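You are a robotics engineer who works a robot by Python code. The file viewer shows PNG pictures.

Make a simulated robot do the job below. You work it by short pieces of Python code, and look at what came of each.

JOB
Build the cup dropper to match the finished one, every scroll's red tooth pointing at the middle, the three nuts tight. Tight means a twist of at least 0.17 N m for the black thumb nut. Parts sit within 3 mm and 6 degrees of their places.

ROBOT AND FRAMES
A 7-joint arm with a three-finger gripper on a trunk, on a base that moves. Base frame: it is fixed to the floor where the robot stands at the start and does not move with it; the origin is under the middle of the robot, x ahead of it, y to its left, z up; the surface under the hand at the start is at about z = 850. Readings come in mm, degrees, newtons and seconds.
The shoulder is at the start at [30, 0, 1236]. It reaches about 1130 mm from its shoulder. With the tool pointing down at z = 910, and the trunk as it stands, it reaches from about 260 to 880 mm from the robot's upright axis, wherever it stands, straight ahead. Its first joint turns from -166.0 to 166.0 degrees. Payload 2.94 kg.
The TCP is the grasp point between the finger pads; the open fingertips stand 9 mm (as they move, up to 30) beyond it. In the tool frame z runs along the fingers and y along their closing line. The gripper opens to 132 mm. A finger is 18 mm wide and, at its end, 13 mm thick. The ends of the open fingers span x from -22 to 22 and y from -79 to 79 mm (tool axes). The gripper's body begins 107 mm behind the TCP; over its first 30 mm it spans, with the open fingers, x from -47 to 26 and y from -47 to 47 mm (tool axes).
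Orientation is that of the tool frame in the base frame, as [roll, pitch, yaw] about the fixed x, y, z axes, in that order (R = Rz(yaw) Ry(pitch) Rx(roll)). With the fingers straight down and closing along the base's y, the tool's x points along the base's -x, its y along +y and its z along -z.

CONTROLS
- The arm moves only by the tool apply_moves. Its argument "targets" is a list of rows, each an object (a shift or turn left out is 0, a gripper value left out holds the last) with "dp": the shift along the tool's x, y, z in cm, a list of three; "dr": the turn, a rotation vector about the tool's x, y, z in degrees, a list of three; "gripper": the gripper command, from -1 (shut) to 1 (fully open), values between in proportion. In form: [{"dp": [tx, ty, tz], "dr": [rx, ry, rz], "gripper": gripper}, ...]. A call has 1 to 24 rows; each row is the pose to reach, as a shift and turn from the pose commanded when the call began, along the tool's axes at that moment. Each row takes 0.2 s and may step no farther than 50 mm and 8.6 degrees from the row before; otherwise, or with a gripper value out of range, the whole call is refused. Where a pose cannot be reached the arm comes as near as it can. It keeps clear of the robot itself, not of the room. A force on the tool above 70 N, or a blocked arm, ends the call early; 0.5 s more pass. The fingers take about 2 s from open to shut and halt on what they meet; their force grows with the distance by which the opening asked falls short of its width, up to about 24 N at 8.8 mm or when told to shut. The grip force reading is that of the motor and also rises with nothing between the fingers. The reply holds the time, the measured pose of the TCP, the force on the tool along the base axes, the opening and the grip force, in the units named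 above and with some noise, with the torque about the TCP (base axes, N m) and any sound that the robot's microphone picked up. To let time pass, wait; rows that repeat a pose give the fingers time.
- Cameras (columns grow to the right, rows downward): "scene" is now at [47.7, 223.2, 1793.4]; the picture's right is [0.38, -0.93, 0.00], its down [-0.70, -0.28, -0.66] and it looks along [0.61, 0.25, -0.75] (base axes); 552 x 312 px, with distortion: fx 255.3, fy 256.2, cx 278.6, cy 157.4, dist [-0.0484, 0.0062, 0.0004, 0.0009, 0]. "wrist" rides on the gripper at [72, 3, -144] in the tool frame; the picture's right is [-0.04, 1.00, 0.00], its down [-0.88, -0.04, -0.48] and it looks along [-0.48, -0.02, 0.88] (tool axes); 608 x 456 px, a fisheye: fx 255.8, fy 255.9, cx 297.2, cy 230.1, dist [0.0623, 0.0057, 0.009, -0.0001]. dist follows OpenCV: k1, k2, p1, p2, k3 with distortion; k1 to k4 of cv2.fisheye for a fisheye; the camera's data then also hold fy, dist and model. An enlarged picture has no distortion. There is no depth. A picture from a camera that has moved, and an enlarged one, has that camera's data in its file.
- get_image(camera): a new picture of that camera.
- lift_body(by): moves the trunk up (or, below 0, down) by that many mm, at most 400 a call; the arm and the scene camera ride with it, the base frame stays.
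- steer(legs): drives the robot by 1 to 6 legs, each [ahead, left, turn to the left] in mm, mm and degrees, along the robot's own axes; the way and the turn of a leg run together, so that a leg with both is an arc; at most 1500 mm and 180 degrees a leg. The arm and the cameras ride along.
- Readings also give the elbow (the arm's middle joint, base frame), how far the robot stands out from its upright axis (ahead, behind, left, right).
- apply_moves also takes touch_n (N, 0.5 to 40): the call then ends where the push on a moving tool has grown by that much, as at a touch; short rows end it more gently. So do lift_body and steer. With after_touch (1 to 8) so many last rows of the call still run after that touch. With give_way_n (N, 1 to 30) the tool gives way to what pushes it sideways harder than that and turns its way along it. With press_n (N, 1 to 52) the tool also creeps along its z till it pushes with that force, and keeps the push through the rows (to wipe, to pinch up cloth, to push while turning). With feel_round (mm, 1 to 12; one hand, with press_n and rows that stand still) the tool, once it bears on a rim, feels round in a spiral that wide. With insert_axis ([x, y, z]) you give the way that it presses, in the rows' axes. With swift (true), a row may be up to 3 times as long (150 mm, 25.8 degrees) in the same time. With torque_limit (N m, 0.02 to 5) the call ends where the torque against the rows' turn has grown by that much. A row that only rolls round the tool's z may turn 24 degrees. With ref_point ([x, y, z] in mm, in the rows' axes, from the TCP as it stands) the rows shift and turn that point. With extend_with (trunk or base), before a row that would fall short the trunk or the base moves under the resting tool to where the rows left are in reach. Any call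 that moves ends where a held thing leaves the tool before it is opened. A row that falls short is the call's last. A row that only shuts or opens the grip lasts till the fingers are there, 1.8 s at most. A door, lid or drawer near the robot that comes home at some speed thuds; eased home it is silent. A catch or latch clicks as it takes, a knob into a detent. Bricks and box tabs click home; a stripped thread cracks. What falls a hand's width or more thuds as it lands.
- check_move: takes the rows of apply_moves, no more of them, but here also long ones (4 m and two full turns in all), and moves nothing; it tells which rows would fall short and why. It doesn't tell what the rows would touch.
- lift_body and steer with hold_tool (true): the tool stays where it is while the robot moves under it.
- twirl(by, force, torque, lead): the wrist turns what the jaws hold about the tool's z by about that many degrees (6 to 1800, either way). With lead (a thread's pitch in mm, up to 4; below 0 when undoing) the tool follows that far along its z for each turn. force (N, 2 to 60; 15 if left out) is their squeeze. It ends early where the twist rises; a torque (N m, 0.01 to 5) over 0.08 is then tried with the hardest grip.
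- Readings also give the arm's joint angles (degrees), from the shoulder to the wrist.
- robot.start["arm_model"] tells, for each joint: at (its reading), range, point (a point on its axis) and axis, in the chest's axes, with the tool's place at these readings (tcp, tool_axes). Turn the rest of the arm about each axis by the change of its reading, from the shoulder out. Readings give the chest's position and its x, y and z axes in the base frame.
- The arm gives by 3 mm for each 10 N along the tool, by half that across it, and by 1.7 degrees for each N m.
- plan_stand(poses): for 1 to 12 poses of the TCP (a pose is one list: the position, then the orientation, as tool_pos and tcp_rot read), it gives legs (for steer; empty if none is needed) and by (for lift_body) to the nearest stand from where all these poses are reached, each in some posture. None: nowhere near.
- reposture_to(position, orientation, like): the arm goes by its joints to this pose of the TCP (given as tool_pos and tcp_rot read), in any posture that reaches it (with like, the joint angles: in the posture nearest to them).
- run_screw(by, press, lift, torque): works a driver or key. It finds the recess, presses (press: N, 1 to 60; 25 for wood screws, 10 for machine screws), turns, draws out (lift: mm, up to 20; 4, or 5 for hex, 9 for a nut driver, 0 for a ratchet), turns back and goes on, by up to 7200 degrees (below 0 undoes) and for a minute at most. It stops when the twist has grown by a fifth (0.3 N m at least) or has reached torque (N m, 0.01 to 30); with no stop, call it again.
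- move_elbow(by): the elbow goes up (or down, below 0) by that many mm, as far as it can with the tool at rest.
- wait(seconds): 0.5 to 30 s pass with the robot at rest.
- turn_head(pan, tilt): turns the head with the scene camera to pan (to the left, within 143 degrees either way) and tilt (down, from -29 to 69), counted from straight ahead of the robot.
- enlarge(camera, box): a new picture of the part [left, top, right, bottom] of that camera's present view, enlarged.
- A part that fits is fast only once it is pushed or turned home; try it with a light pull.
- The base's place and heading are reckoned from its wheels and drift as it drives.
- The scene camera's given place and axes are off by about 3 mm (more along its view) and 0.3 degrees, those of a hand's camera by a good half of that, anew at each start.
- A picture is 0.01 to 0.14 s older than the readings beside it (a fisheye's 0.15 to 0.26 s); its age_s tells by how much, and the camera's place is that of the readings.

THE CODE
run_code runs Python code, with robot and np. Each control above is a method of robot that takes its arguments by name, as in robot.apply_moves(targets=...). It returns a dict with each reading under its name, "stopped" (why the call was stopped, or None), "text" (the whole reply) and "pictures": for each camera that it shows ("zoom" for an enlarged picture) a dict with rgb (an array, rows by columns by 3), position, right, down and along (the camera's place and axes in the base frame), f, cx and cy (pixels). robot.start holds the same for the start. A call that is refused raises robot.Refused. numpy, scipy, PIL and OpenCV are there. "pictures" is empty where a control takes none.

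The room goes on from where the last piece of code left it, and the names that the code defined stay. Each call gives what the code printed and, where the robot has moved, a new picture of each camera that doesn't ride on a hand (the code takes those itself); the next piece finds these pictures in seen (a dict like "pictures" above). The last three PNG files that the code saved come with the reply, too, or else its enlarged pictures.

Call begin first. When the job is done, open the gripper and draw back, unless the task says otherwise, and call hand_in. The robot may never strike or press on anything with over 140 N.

Request:
begin()

```text
The code runs in /workdir/runs/start0.
t: 0.0
tool_pos: [424.0, 191.1, 1145.4]
tcp_rot: [-179.9, -0.1, 180.0]
wrist_force: [0.1, 0.0, 0.0]
ft_torque: [0.0, 0.0, 0.01]
finger_gap: 132.0
grasp_force: 0.1
joint angles: [-25.9, -3.8, 22.4, 112.6, 0.0, 48.5, 25.9]
elbow: [117.1, 42.0, 1658.4]
trunk travel left (down, up): [-300.0, 240.0]
robot x, y, heading: [1.5, -0.6, 0.2]
stands out: [489.0, 270.0, 306.0, 270.0]
chest position: [2.8, 4.2, 1235.0]
chest axes: [[1.0, 0.0, -0.003], [0.0, 1.0, -0.0022], [0.003, 0.0022, 1.0]]
head pan, tilt: [22.1, 48.8]
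at 0 s; pictures: scene
```

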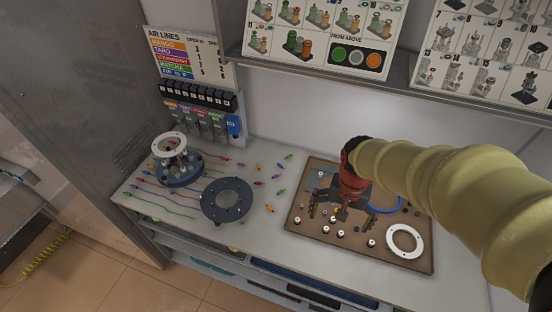

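```python
import numpy as np, cv2
from PIL import Image
print({k:v for k,v in robot.start.items() if k not in ('pictures',)})
def save(p,name,scale=1):
    im=Image.fromarray(np.asarray(p['rgb']).astype(np.uint8))
    if scale!=1: im=im.resize((int(im.width*scale),int(im.height*scale)),Image.LANCZOS)
    im.save(name)
r=robot.get_image(camera='wrist'); save(r['pictures']['wrist'],'w.png',2)
print({k:v for k,v in r['pictures']['wrist'].items() if k!='rgb'})
r=robot.enlarge(camera='scene',box=[410,0,552,115]); p=r['pictures']['zoom']; print(p['rgb'].shape); save(p,'a.png')
r=robot.enlarge(camera='scene',box=[230,0,410,100]); p=r['pictures']['zoom']; save(p,'b.png')
print(r['text'])
```

```text
{'stopped': None, 'text': 't: 0.0\ntool_pos: [424.0, 191.1, 1145.4]\ntcp_rot: [-179.9, -0.1, 180.0]\nwrist_force: [0.1, 0.0, 0.0]\nft_torque: [0.0, 0.0, 0.01]\nfinger_gap: 132.0\ngrasp_force: 0.1\njoint angles: [-25.9, -3.8, 22.4, 112.6, 0.0, 48.5, 25.9]\nelbow: [117.1, 42.0, 1658.4]\ntrunk travel left (down, up): [-300.0, 240.0]\nrobot x, y, heading: [1.5, -0.6, 0.2]\nstands out: [489.0, 270.0, 306.0, 270.0]\nchest position: [2.8, 4.2, 1235.0]\nchest axes: [[1.0, 0.0, -0.003], [0.0, 1.0, -0.0022], [0.003, 0.0022, 1.0]]\nhead pan, tilt: [22.1, 48.8]', 't': 0.0, 'tool_pos': [424.0, 191.1, 1145.4], 'tcp_rot': [-179.9, -0.1, 180.0], 'wrist_force': [0.1, 0.0, 0.0], 'ft_torque': [0.0, 0.0, 0.01], 'finger_gap': 132.0, 'grasp_force': 0.1, 'joint angles': [-25.9, -3.8, 22.4, 112.6, 0.0, 48.5, 25.9], 'elbow': [117.1, 42.0, 1658.4], 'trunk travel left (down, up)': [-300.0, 240.0], 'robot x, y, heading': [1.5, -0.6, 0.2], 'stands out': [489.0, 270.0, 306.0, 270.0], 'chest position': [2.8, 4.2, 1235.0], 'chest axes': [[1.0, 0.0, -0.003], [0.0, 1.0, -0.0022], [0.003, 0.0022, 1.0]], 'head pan, tilt':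 [22.1, 48.8], 'arm_model': {'at': [-25.89, -3.76, 22.44, 112.65, 0.01, 48.55, 25.88], 'range': [[-164.0, 164.0], [-84.0, 118.0], [-26.0, 95.0], [2.0, 147.0], [-164.0, 164.0], [-115.0, 115.0], [-172.0, 172.0]], 'point': [[26.9, -2.3, -176.8], [26.3, -2.7, 1.2], [12.5, -9.6, 224.2], [111.7, 38.5, 423.1], [225.8, 93.9, 367.6], [416.0, 186.4, 183.0], [416.4, 186.6, 113.0]], 'axis': [[0.003, 0.0022, -1.0], [-0.4367, 0.8996, 0.0006], [-0.4367, 0.8996, 0.0006], [-0.4367, 0.8996, 0.0006], [0.6776, 0.3294, -0.6576], [-0.4366, 0.8997, 0.0008], [0.0049, 0.0033, -1.0]], 'slides': [False, False, False, False, False, False, False], 'tcp': [417.3, 187.2, -85.0], 'tool_axes': [[-1.0, -0.0001, -0.0049], [-0.0001, 1.0, 0.0033], [0.0049, 0.0033, -1.0]]}}
{'position': array([ 351.6,  196.1, 1289.6]), 'right': array([ 4.280e-02,  9.991e-01, -4.000e-04]), 'down': array([ 0.88  , -0.0375,  0.4737]), 'along': array([ 0.4732, -0.0205, -0.8808]), 'f': 255.8, 'cx': 297.2, 'cy': 230.1, 'fy': 255.9, 'dist': array([ 0.0623,  0.0057,  0.009 , -0.0001]), 'model': 'fisheye', 'age_s': 0.194}
(315, 552, 3)
2.98 times; it has an f, cx and cy of its own
at 0 s; pictures: w.png, a.png, b.png
```

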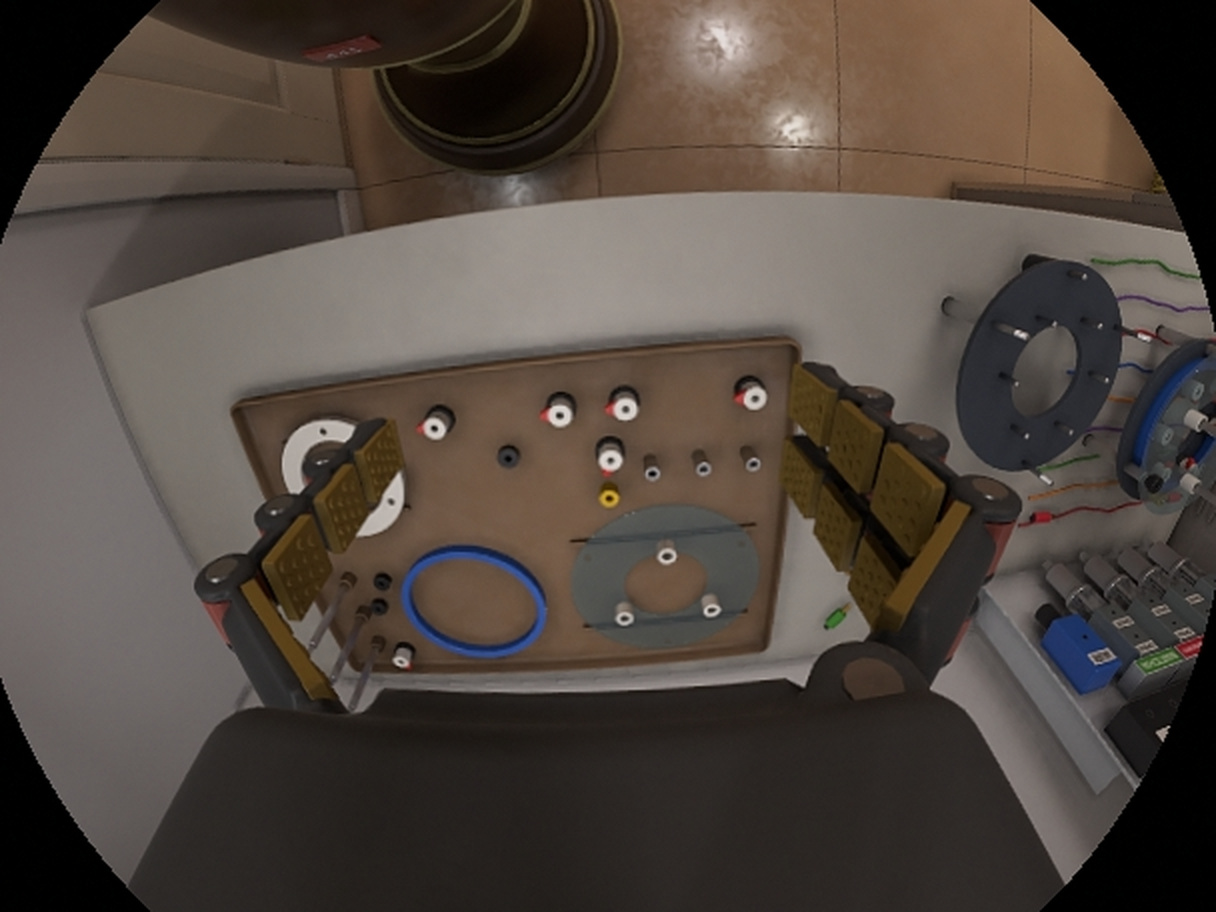

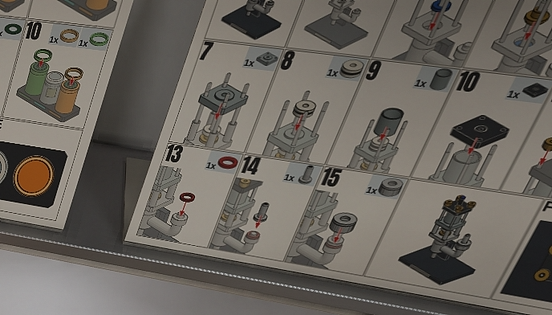

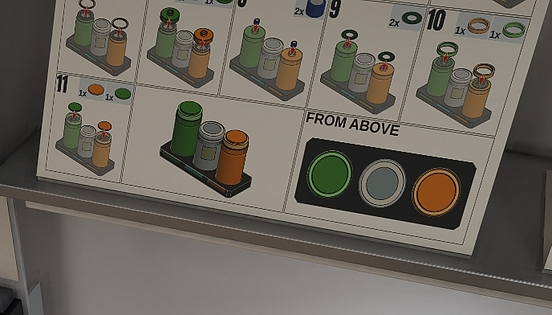

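```python
r=robot.enlarge(camera='scene',box=[135,120,215,200]); p=r['pictures']['zoom']; print(p['rgb'].shape); save(p,'a.png',2)
r=robot.enlarge(camera='scene',box=[185,165,270,235]); p=r['pictures']['zoom']; save(p,'b.png',2)
r=robot.enlarge(camera='scene',box=[275,150,445,280]); p=r['pictures']['zoom']; save(p,'c.png',2)
print({k:v for k,v in p.items() if k!='rgb'})
```

```text
(315, 552, 3)
{'position': array([  47.7,  223.2, 1793.4]), 'right': array([ 3.762e-01, -9.265e-01,  9.000e-04]), 'down': array([-0.6992, -0.2845, -0.6559]), 'along': array([ 0.6079,  0.2461, -0.7549]), 'f': 602.2, 'cx': 78.3, 'cy': 17.7, 'age_s': 0.032}
at 0 s; pictures: a.png, b.png, c.png
```

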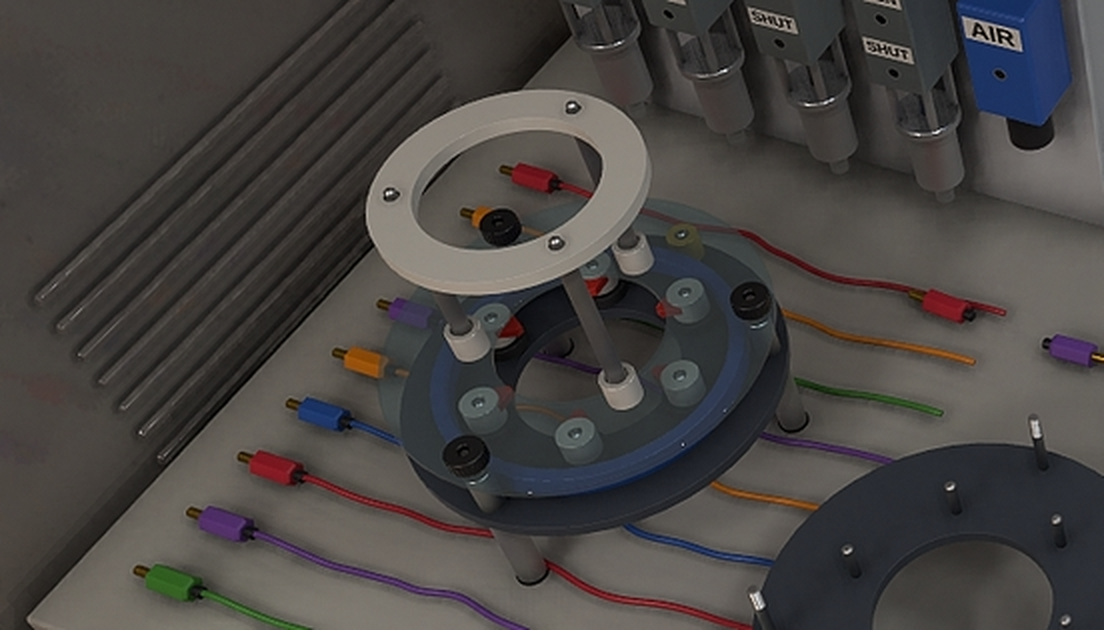

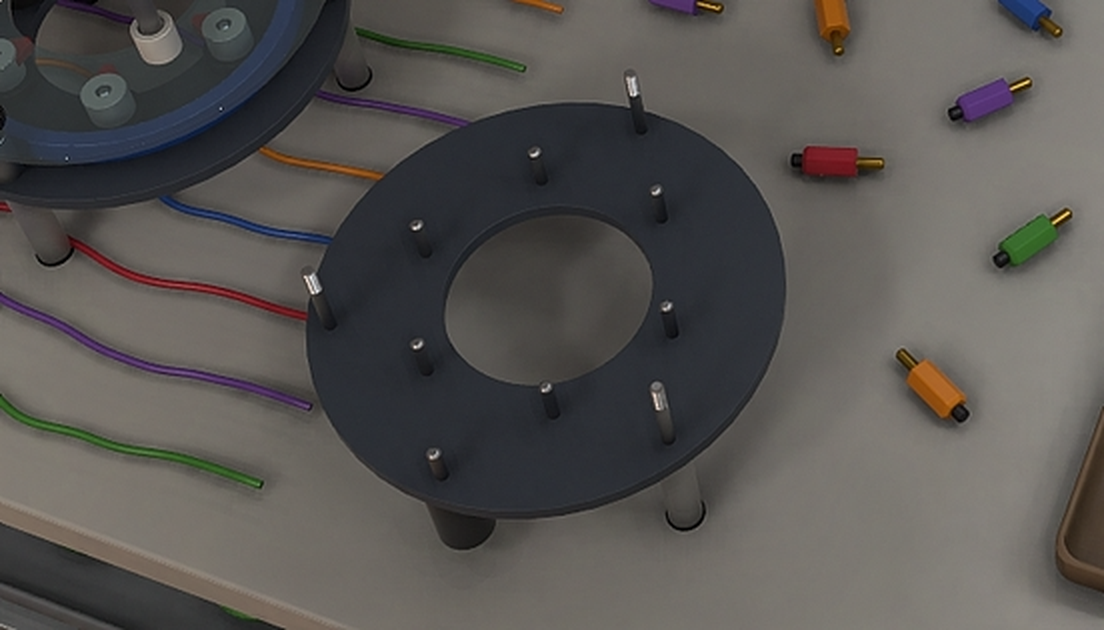

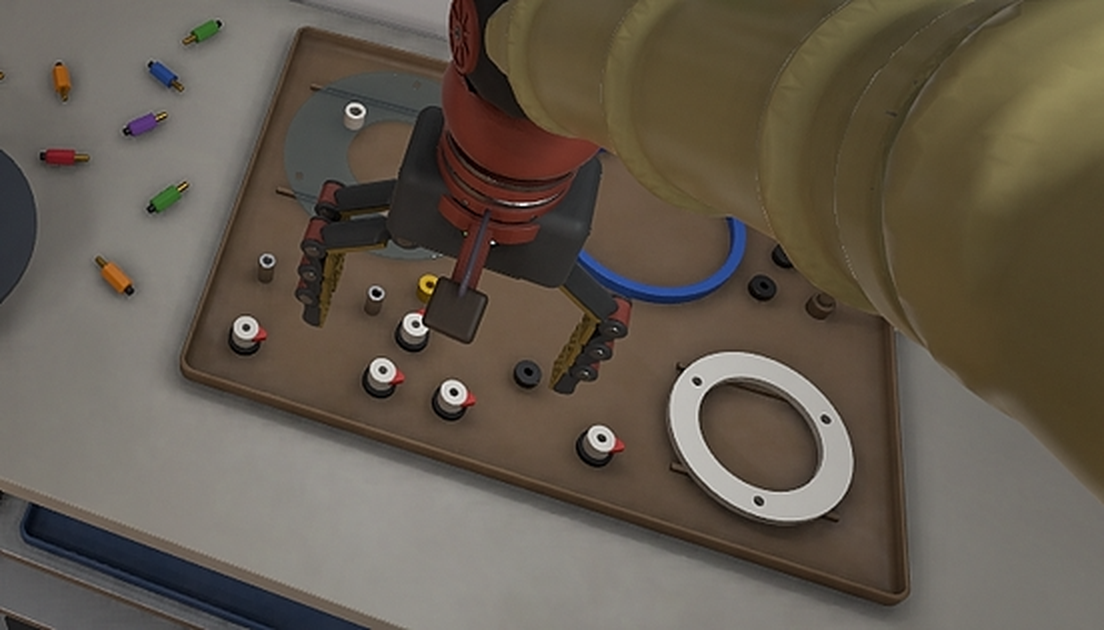

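```python
ims=[]
for pan,tilt in [(60,20),(15,15),(-35,20),(-80,30)]:
    r=robot.turn_head(pan=pan,tilt=tilt)
    p=r['pictures'].get('scene') or robot.get_image(camera='scene')['pictures']['scene']
    ims.append(p['rgb'])
M=np.vstack([np.hstack(ims[:2]),np.hstack(ims[2:])])
Image.fromarray(M).resize((M.shape[1]*3//2,M.shape[0]*3//2),Image.LANCZOS).save('a.png')
r=robot.turn_head(pan=22,tilt=49); print(r['text'])
```

```text
t: 8.2
tool_pos: [424.0, 191.1, 1145.4]
tcp_rot: [-179.9, -0.1, 180.0]
wrist_force: [0.1, 0.5, 0.6]
ft_torque: [-0.01, 0.0, 0.03]
finger_gap: 132.0
grasp_force: 0.3
joint angles: [-25.9, -3.7, 22.4, 112.6, 0.0, 48.6, 25.9]
elbow: [117.1, 42.0, 1658.4]
trunk travel left (down, up): [-300.0, 240.0]
robot x, y, heading: [1.5, -0.6, 0.2]
stands out: [489.0, 270.0, 306.0, 270.0]
chest position: [2.8, 4.2, 1235.0]
chest axes: [[1.0, 0.0, -0.003], [0.0, 1.0, -0.0022], [0.003, 0.0022, 1.0]]
head pan, tilt: [22.0, 49.1]
at 8 s; pictures: scene, a.png
```

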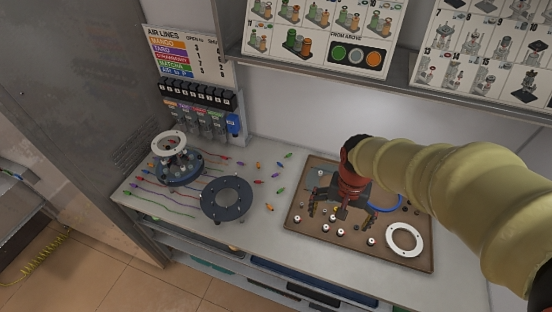

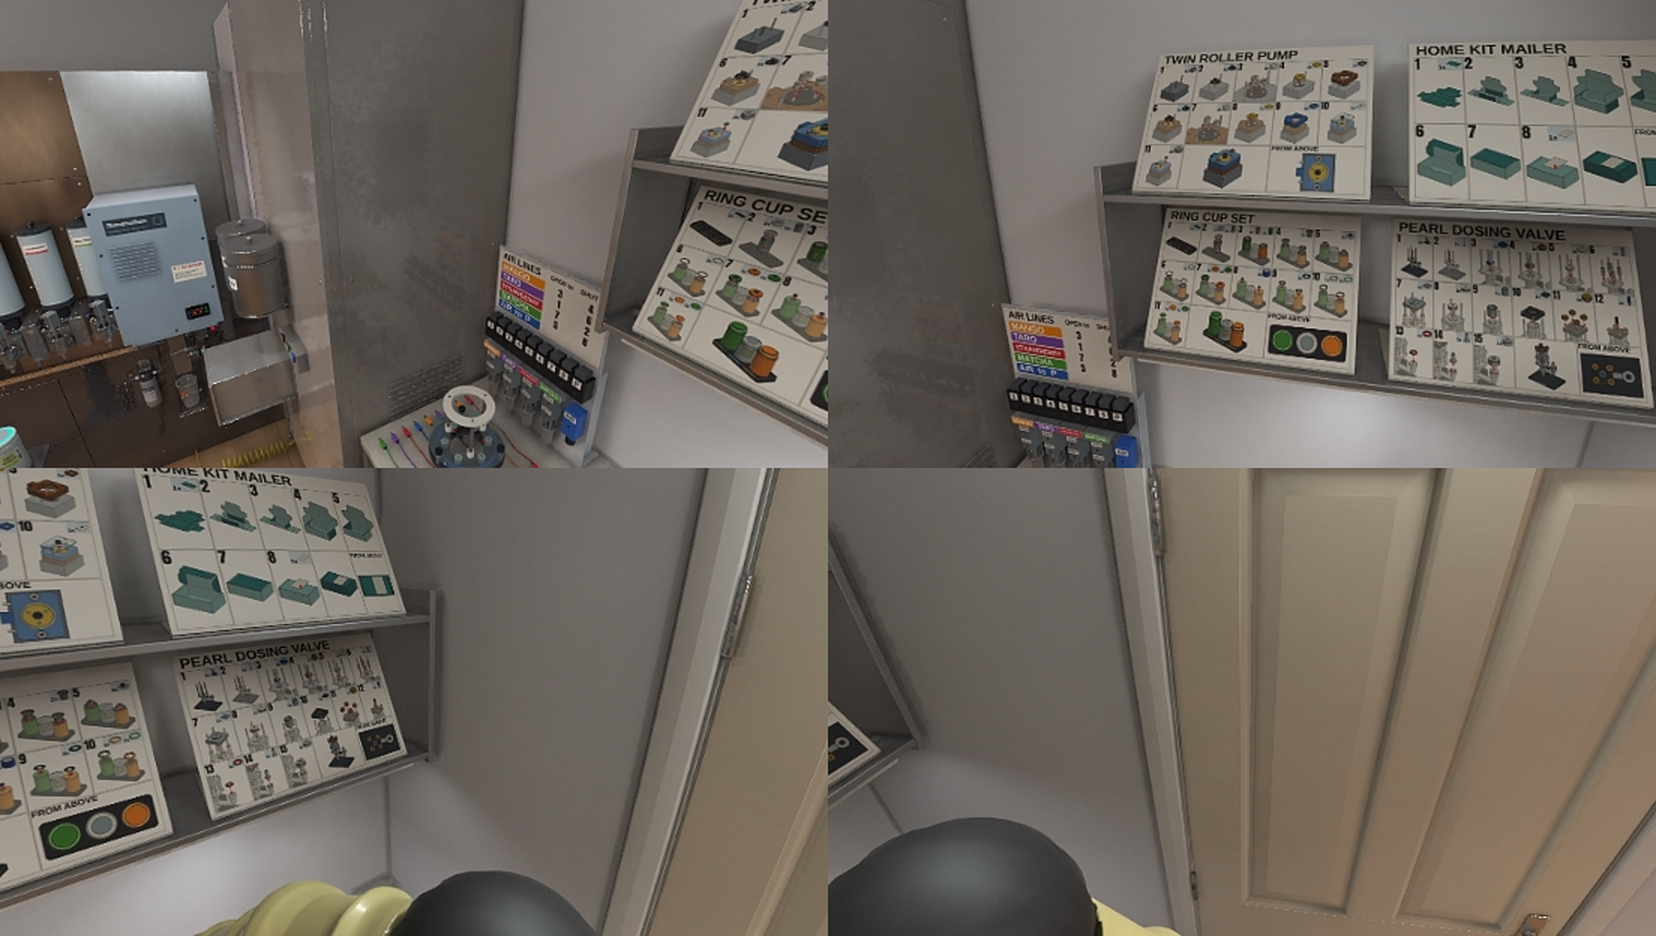

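```python
lib = r'''
import numpy as np, cv2, time, pickle
from PIL import Image, ImageDraw
from scipy.spatial.transform import Rotation as Rot
from scipy.optimize import least_squares
np.set_printoptions(precision=2,suppress=True,linewidth=150)
def save(p,name,scale=1):
    a=p['rgb'] if isinstance(p,dict) else p
    im=Image.fromarray(np.asarray(a).astype(np.uint8))
    if scale!=1: im=im.resize((int(im.width*scale),int(im.height*scale)),Image.LANCZOS)
    im.save(name)
def camR(p):
    R=np.array([p['right'],p['down'],p['along']],float).T
    u,s,vt=np.linalg.svd(R); return u@vt
def Kof(p): return np.array([[p['f'],0,p['cx']],[0,p.get('fy',p['f']),p['cy']],[0,0,1.]])
def ray(p,uv):
    uv=np.asarray(uv,float).reshape(-1,1,2)
    K=Kof(p)
    if p.get('model')=='fisheye': n=cv2.fisheye.undistortPoints(uv,K,np.asarray(p['dist'],float)[:4])
    elif p.get('dist') is not None: n=cv2.undistortPoints(uv,K,np.asarray(p['dist'],float))
    else: n=(uv-[K[0,2],K[1,2]])/[K[0,0],K[1,1]]
    n=n.reshape(-1,2); d=np.c_[n,np.ones(len(n))]@camR(p).T
    return d/np.linalg.norm(d,axis=1)[:,None]
def onz(p,uv,z):
    d=ray(p,uv); o=np.asarray(p['position'],float)
    P=o+d*((z-o[2])/d[:,2])[:,None]
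    return P[0] if np.ndim(uv)==1 else P
def proj(p,P):
    P=np.asarray(P,float); one=P.ndim==1
    c=(P.reshape(-1,3)-np.asarray(p['position'],float))@camR(p); K=Kof(p)
    if p.get('model')=='fisheye':
        r=np.hypot(c[:,0],c[:,1])+1e-12; th=np.arctan2(r,c[:,2]); k=p['dist']
        td=th*(1+k[0]*th**2+k[1]*th**4+k[2]*th**6+k[3]*th**8)
        uv=c[:,:2]/r[:,None]*td[:,None]*[K[0,0],K[1,1]]+[K[0,2],K[1,2]]
    elif p.get('dist') is not None:
        uv=cv2.projectPoints(c,np.zeros(3),np.zeros(3),K,np.asarray(p['dist'],float))[0].reshape(-1,2)
    else: uv=c[:,:2]/c[:,2:]*[K[0,0],K[1,1]]+[K[0,2],K[1,2]]
    return uv[0] if one else uv
def tri(obs):
    A=np.zeros((3,3));b=np.zeros(3)
    for p,uv in obs:
        d=ray(p,uv)[0];M=np.eye(3)-np.outer(d,d);A+=M;b+=M@np.asarray(p['position'],float)
    X=np.linalg.solve(A,b)
    res=[np.linalg.norm(np.cross(X-np.asarray(p['position']),ray(p,uv)[0])) for p,uv in obs]
    return X,np.array(res)
def rpy2R(a): return Rot.from_euler('xyz',a,degrees=True).as_matrix()
def R2rpy(R): return Rot.from_matrix(R).as_euler('xyz',degrees=True)
def Rz(a): return Rot.from_euler('z',a,degrees=True).as_matrix()
def Ry(a): return Rot.from_euler('y',a,degrees=True).as_matrix()
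def Rx(a): return Rot.from_euler('x',a,degrees=True).as_matrix()
RD=np.diag([-1.,1,-1])
def down(yaw=0,tilt=0,roll=0): return Rz(yaw)@RD@Ry(tilt)@Rx(roll)
'''
open('lib.py','w').write(lib); exec(lib)
S=seen['scene']; print({k:v for k,v in S.items() if k!='rgb'})
for n,uv,z in [('table L front',(110,197),850),('table R front',(480,310),850),('tray',(285,229),860),('tray',(433,274),860),('tray',(309,156),860),('base',(226,200),920),('fin',(180,168),920),('wall',(250,137),850),('wall',(330,160),850)]:
    print(n,onz(S,uv,z))
```

```text
{'position': array([  47.5,  223.1, 1793. ]), 'right': array([ 0.38, -0.93,  0.  ]), 'down': array([-0.7 , -0.28, -0.65]), 'along': array([ 0.61,  0.24, -0.76]), 'f': 255.3, 'cx': 278.6, 'cy': 157.4, 'fy': 256.2, 'dist': array([-0.05,  0.01,  0.  ,  0.  ,  0.  ]), 'model': 'radial', 'age_s': 0.028}
table L front [ 310.63 1127.45  850.  ]
table R front [ 434.63 -341.11  850.  ]
tray [461.65 363.   860.  ]
tray [ 495.6  -184.14  860.  ]
tray [856.19 390.53 860.  ]
base [460.75 614.26 920.  ]
fin [525.24 882.69 920.  ]
wall [874.46 718.58 850.  ]
wall [878.69 290.24 850.  ]
at 8 s; pictures: none, as the robot has not moved
```

```python
S0=S
ims=[];PP={}
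for pan,tilt in [(90,60),(40,69),(5,25),(140,55)]:
    r=robot.turn_head(pan=pan,tilt=tilt)
    p=r['pictures'].get('scene') or robot.get_image(camera='scene')['pictures']['scene']
    ims.append(p['rgb']);PP[(pan,tilt)]=p
M=np.vstack([np.hstack(ims[:2]),np.hstack(ims[2:])])
save(M,'a.png',1.5)
r=robot.turn_head(pan=22,tilt=49)
```

```text
at 18 s; pictures: scene, a.png
```

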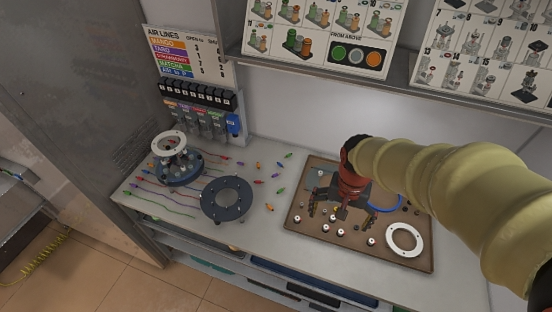

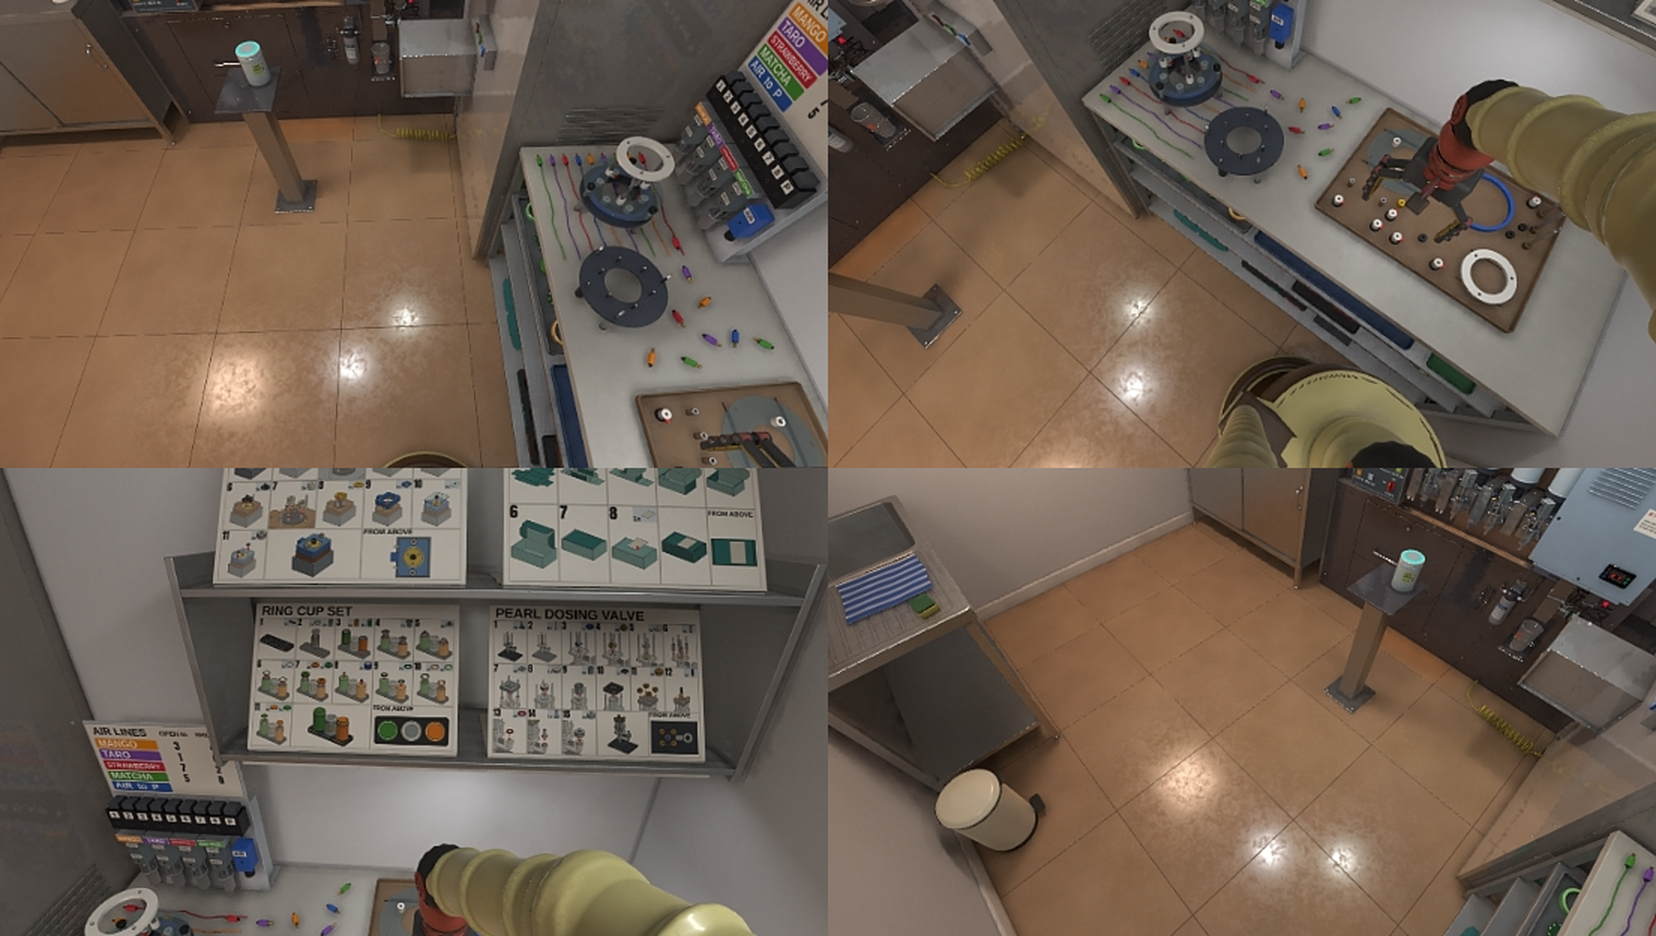

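```python
lib2 = r'''
ST={'r':None,'g':1.0}
def upd(r):
    if 'tool_pos' in r: ST['r']=r
    return r
def pose():
    r=ST['r']; return np.array(r['tool_pos'],float), rpy2R(r['tcp_rot'])
def show(r=None,tag=''):
    r=r or ST['r']
    print(tag,'pos',r['tool_pos'],'rot',r['tcp_rot'],'F',r['wrist_force'],'T',r['ft_torque'],'gap',r['finger_gap'],'gf',r['grasp_force'],'stop',r['stopped'])
def extra(r):
    keys=('t:','tool_pos','tcp_rot','wrist_force','ft_torque','finger_gap','grasp_force','joint angles','elbow','trunk travel','robot x','stands out','chest','head pan')
    L=[l for l in r['text'].split('\n') if not l.startswith(keys)]
    if L: print('   >>',' | '.join(L))
def am(rows,**kw):
    r=upd(robot.apply_moves(targets=rows,**kw))
    for x in rows:
        if 'gripper' in x: ST['g']=x['gripper']
    extra(r)
    return r
def mkrows(P,R,step=40,rstep=7,P0=None,R0=None,ease=False):
    if P0 is None: P0,R0=pose()
    if R is None: R=R0
    d=R0.T@(np.asarray(P,float)-P0); rv=Rot.from_matrix(R0.T@R).as_rotvec(degrees=True)
    n=int(max(1,np.ceil(np.linalg.norm(d)/step),np.ceil(np.linalg.norm(rv)/rstep)))
    return [{'dp':(d*(i+1)/n/10).tolist(),'dr':(rv*(i+1)/n).tolist()} for i in range(n)]
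def goto(P=None,R=None,step=40,rstep=7,hold=0,**kw):
    P0,R0=pose()
    if P is None: P=P0
    if R is None: R=R0
    for it in range(20):
        rows=mkrows(P,R,step,rstep)
        last=len(rows)+hold<=24
        r=am((rows+[rows[-1]]*hold) if last else rows[:20],**kw)
        if r['stopped'] or last: break
    if r['stopped']: print('   STOP:',r['stopped'])
    return r
def rel(d,step=40,hold=0,**kw):
    P0,R0=pose(); return goto(P0+np.asarray(d,float),R0,step=step,hold=hold,**kw)
def chk(P,R):
    P0,R0=pose()
    d=R0.T@(np.asarray(P,float)-P0); rv=Rot.from_matrix(R0.T@R).as_rotvec(degrees=True)
    r=robot.check_move(targets=[{'dp':(d/10).tolist(),'dr':rv.tolist()}]); print(r['text'])
def grip(g,n=1):
    return am([{'gripper':float(g)}]*n)
def gap(mm,n=1): return grip(mm/66.-1,n)
def wpic(): 
    return robot.get_image(camera='wrist')['pictures']['wrist']
def spic(): 
    return robot.get_image(camera='scene')['pictures']['scene']
def zoom(cam,box):
    return robot.enlarge(camera=cam,box=[int(round(b)) for b in box])['pictures']['zoom']
def zoomat(cam,P,half=50,ref=None):
    ref=ref or (wpic() if cam=='wrist' else spic())
    u,v=proj(ref,P); H,W=ref['rgb'].shape[:2]
    hw=half*W/H
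    u=np.clip(u,hw,W-hw); v=np.clip(v,half,H-half)
    return zoom(cam,[u-hw,v-half,u+hw,v+half])
def wait(s=0.5): return upd(robot.wait(seconds=s))
'''
open('lib2.py','w').write(lib2); exec(lib2)
upd(r)
r=upd(robot.steer(legs=[[-40,520,0]])); print(r['text'])
r=upd(robot.turn_head(pan=5,tilt=49))
w=wpic(); save(w,'w.png',2)
```

```text
t: 21.8
tool_pos: [380.0, 720.4, 1146.1]
tcp_rot: [-179.9, -0.1, -179.4]
wrist_force: [-0.5, 1.0, -0.8]
ft_torque: [0.02, 0.02, 0.0]
finger_gap: 132.0
grasp_force: 0.0
joint angles: [-25.8, -3.8, 22.4, 112.7, 0.0, 48.6, 25.8]
elbow: [74.3, 566.9, 1658.9]
trunk travel left (down, up): [-300.0, 240.0]
robot x, y, heading: [-42.0, 525.7, 0.7]
stands out: [489.0, 275.0, 306.0, 270.0]
chest position: [-39.1, 526.9, 1235.4]
chest axes: [[0.9999, 0.0099, -0.0027], [-0.01, 0.9999, -0.0018], [0.0027, 0.0018, 1.0]]
head pan, tilt: [22.0, 49.1]
at 23 s; pictures: scene, w.png
```

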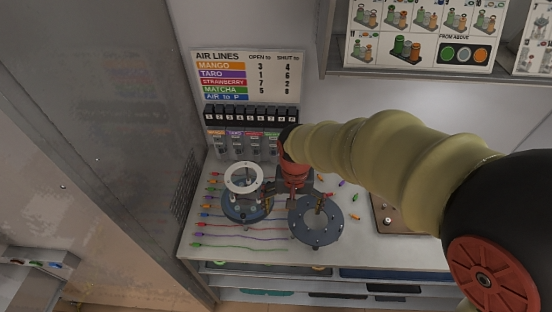

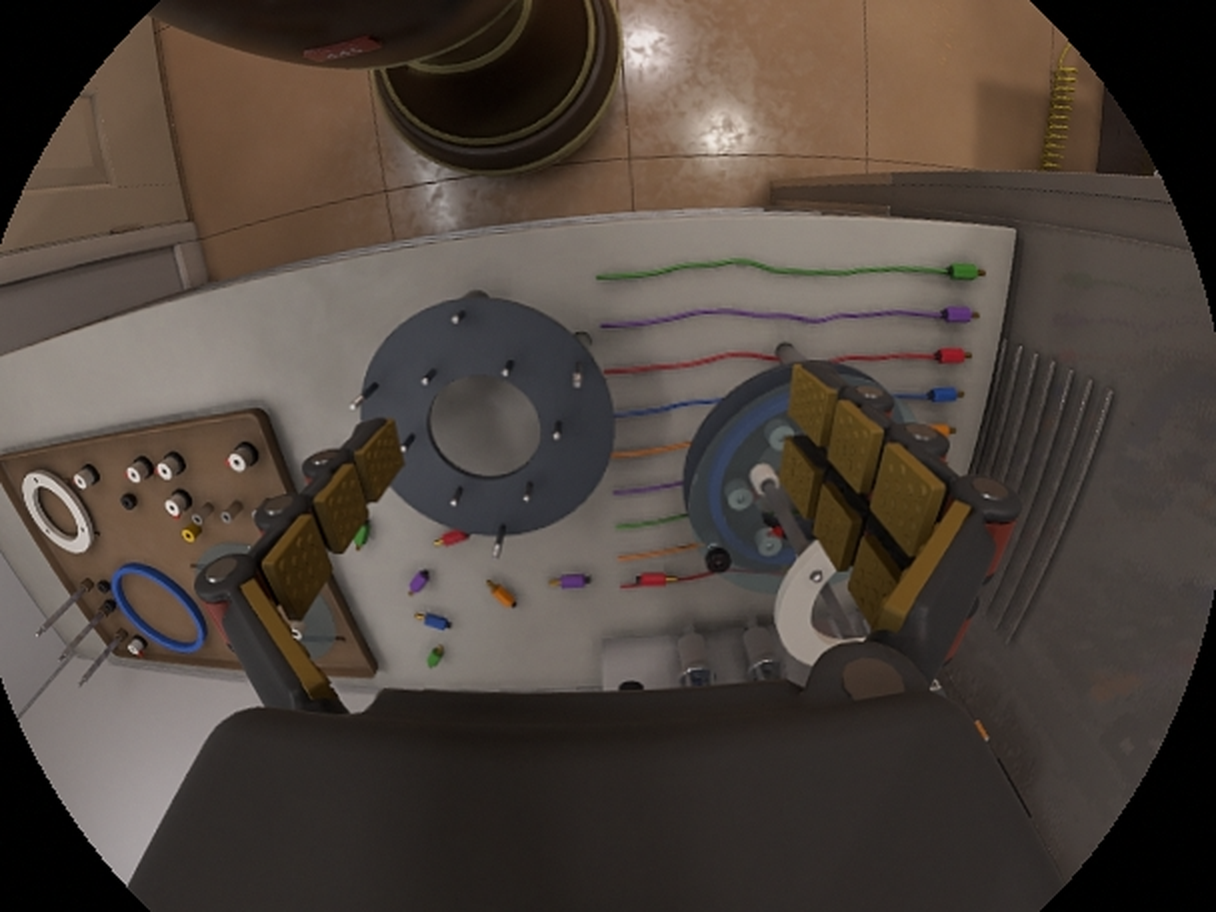

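```python
S1=spic()
z1=zoom('scene',[212,158,282,228]); save(z1,'a.png',2); print(z1['rgb'].shape,z1['f'])
z2=zoom('wrist',[335,170,470,340]); save(z2,'b.png',2); print(z2['rgb'].shape,z2['f'])
z3=zoom('wrist',[165,140,315,285]); save(z3,'c.png',2); print({k:v for k,v in z3.items() if k!='rgb'})
print(tri([(S0,(169,144)),(S1,(243,177))]))
print(tri([(S0,(226,199)),(S1,(316,219))]))
print(tri([(S0,(110,197)),(S1,(176,257))]))
```

```text
(315, 552, 3) 1143.5
(608, 608, 3) 767.5
{'position': array([ 307.3,  725.8, 1289.3]), 'right': array([ 0.03,  1.  , -0.  ]), 'down': array([ 0.88, -0.03,  0.47]), 'along': array([ 0.47, -0.02, -0.88]), 'f': 935.0, 'cx': 540.4, 'cy': 378.4, 'age_s': 0.178}
(array([ 544.58,  908.01, 1043.93]), array([0.6, 0.6]))
(array([477.78, 626.83, 898.84]), array([2.63, 2.63]))
(array([ 310.01, 1143.1 ,  831.64]), array([5.54, 5.54]))
at 23 s; pictures: a.png, b.png, c.png
```

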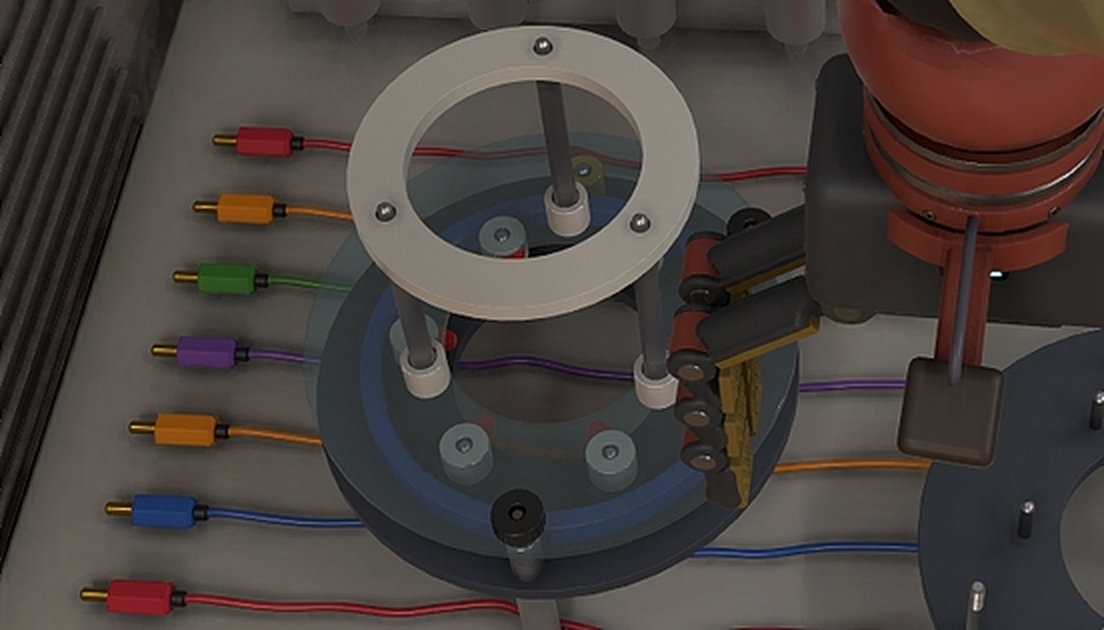

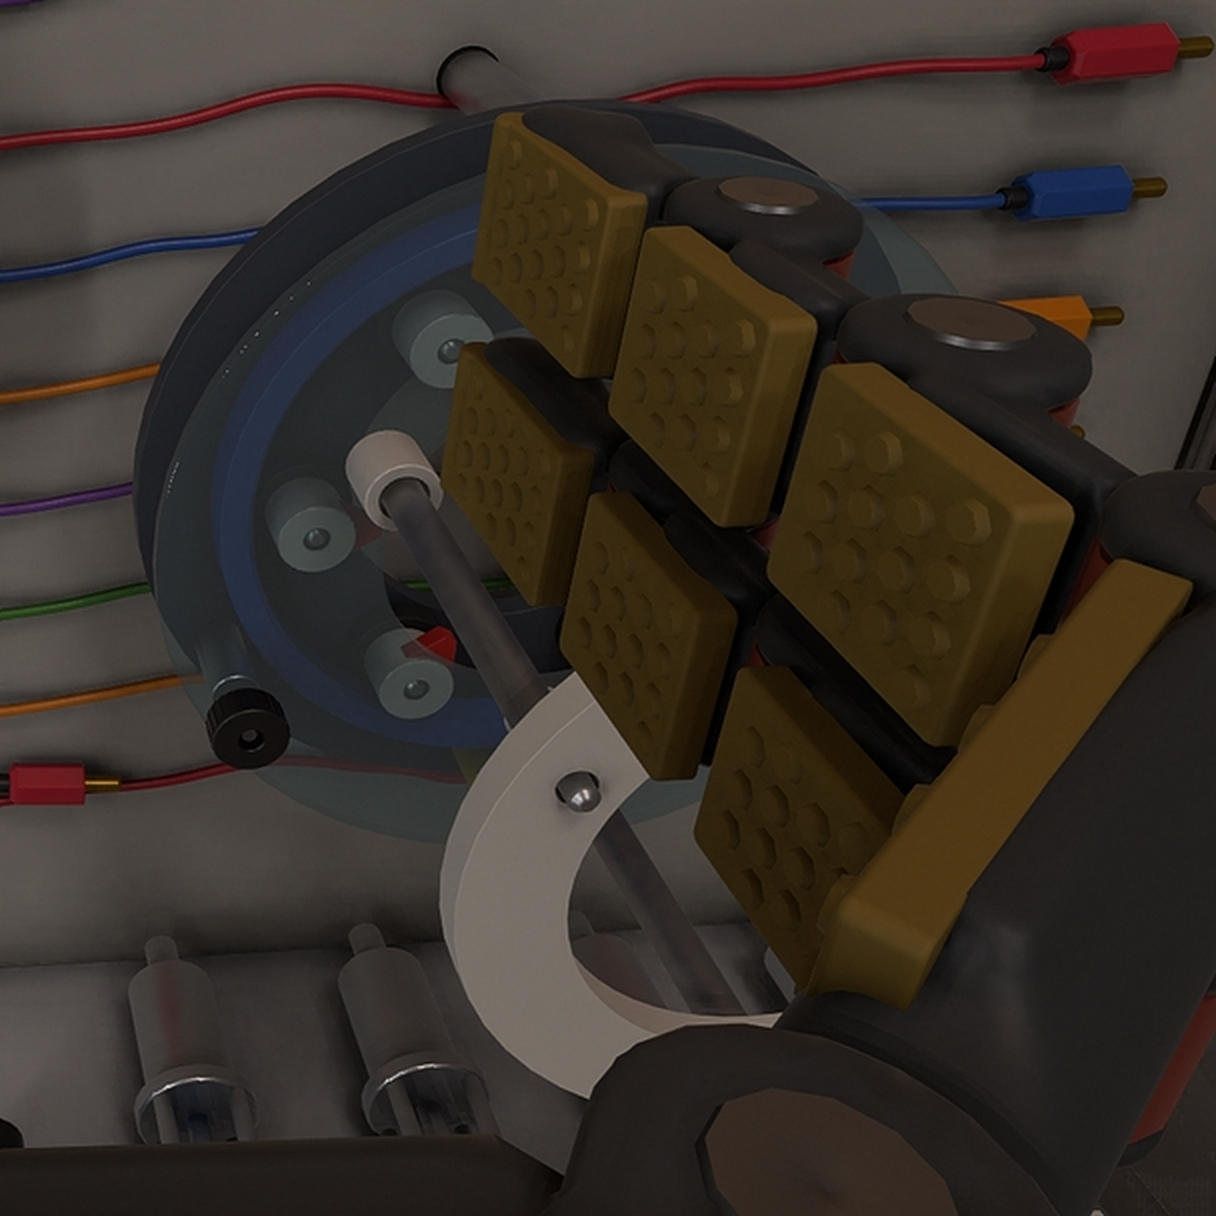

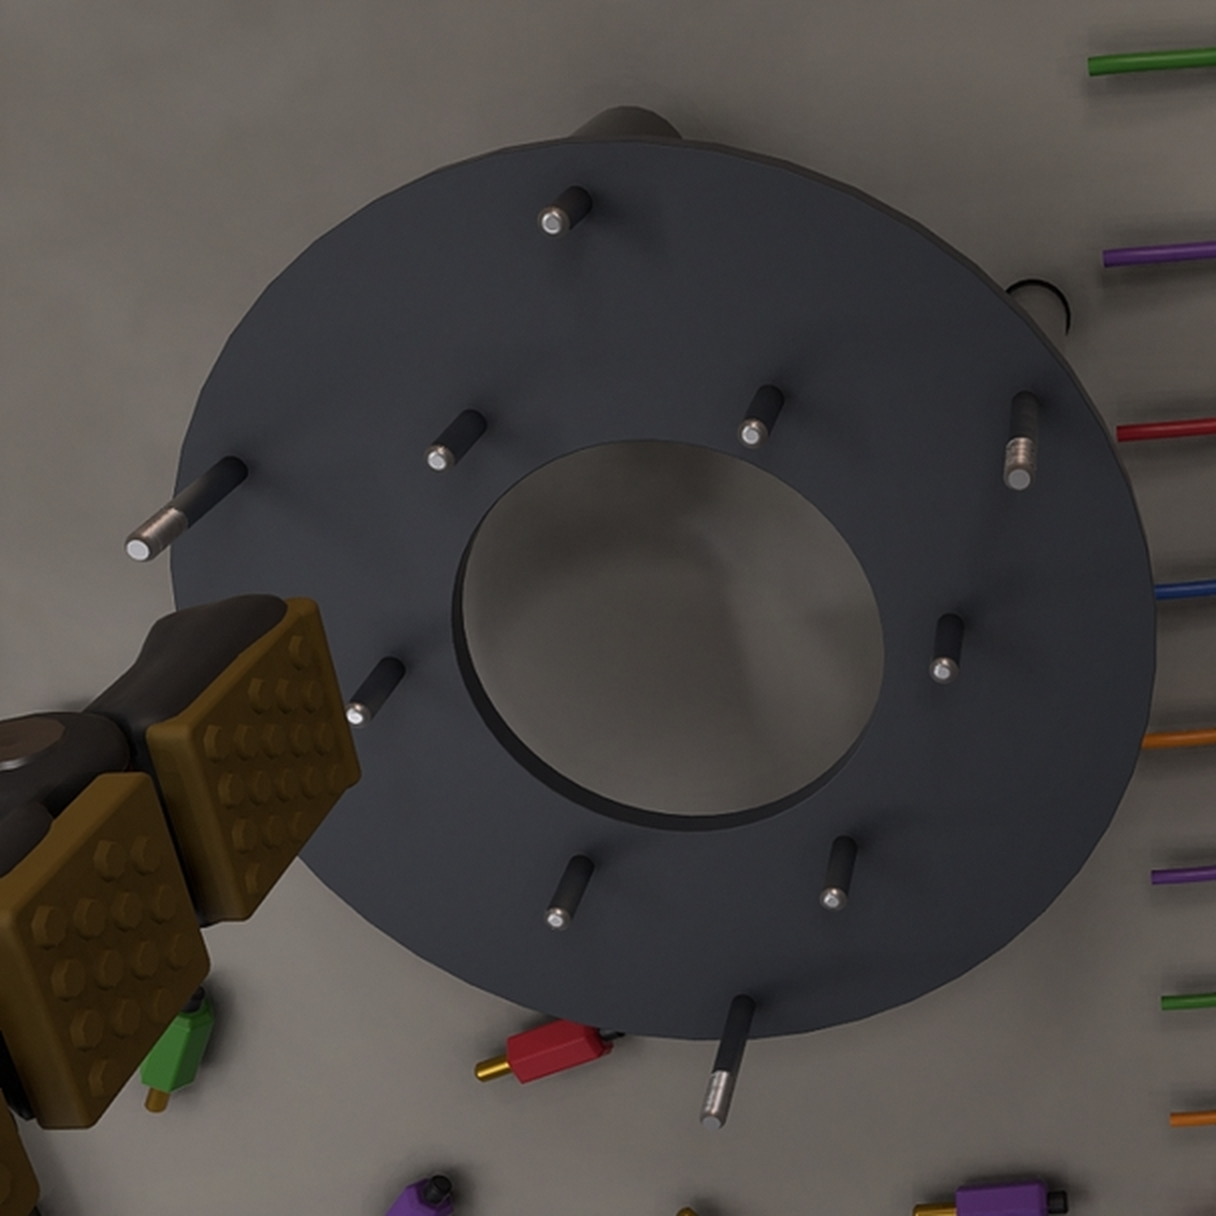

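```python
print('panel',tri([(S0,(234,122)),(S1,(0,0))]) if 0 else '', tri([(S0,(160,83)),(S1,(206,108))]), tri([(S0,(143,25)),(S1,(191,49))]))
print('shelf corner',tri([(S0,(222,56)),(S1,(322,78))]))
chk([580,905,1150],down(0))
r=goto([580,905,1150],down(0),step=30); show()
w=wpic(); save(w,'w.png',1)
z=zoomat('wrist',[545,905,960],half=105,ref=w); save(z,'a.png',2); F1=z
```

```text
panel  (array([ 766.34, 1085.41, 1161.79]), array([6.71, 6.71])) (array([ 796.22, 1097.14, 1393.8 ]), array([0.8, 0.8]))
shelf corner (array([ 669.93,  665.53, 1397.33]), array([8.5, 8.5]))
every row is in reach
   >> joints allow a turn about the tool's z of: [140.0, -200.0]
 pos [580.7, 904.8, 1151.1] rot [180.0, 0.0, -179.9] F [0.8, -0.6, 0.8] T [0.01, -0.01, 0.0] gap 132.0 gf 0.1 stop None
at 26 s; pictures: scene, w.png, a.png
```

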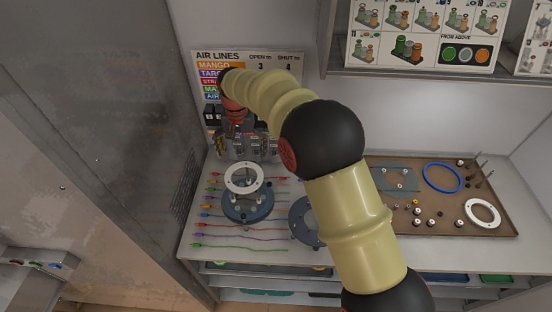

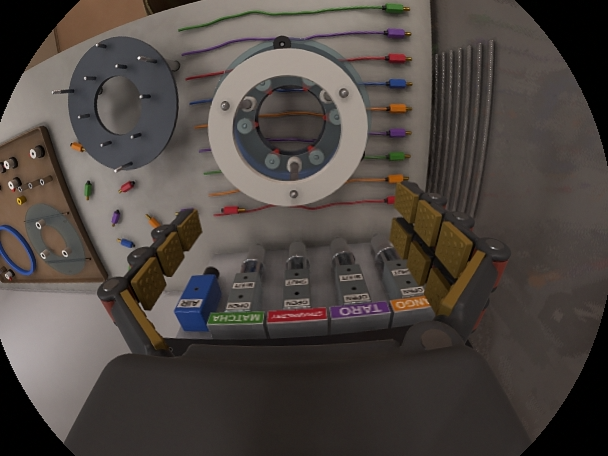

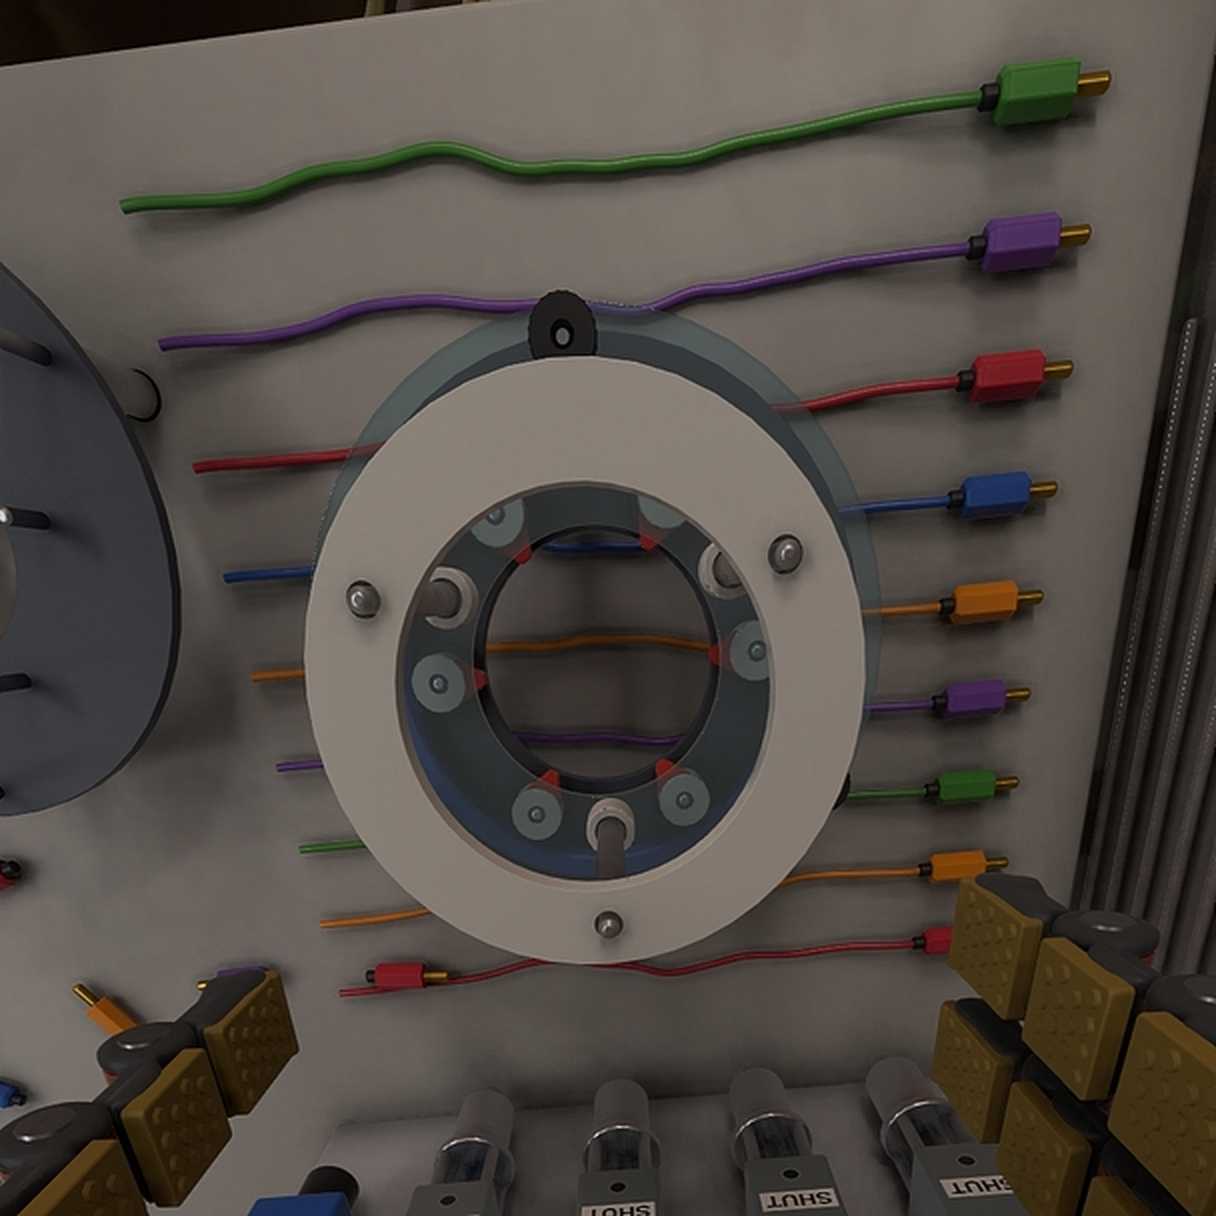

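```python
S2=spic()
z=zoom('scene',[365,150,525,242]); save(z,'a.png',2); T1=z
z=zoom('scene',[430,150,505,200]); save(z,'b.png',2); T2=z
z=zoom('scene',[212,158,282,228]); save(z,'c.png',2); F2=z
```

```text
at 26 s; pictures: a.png, b.png, c.png
```

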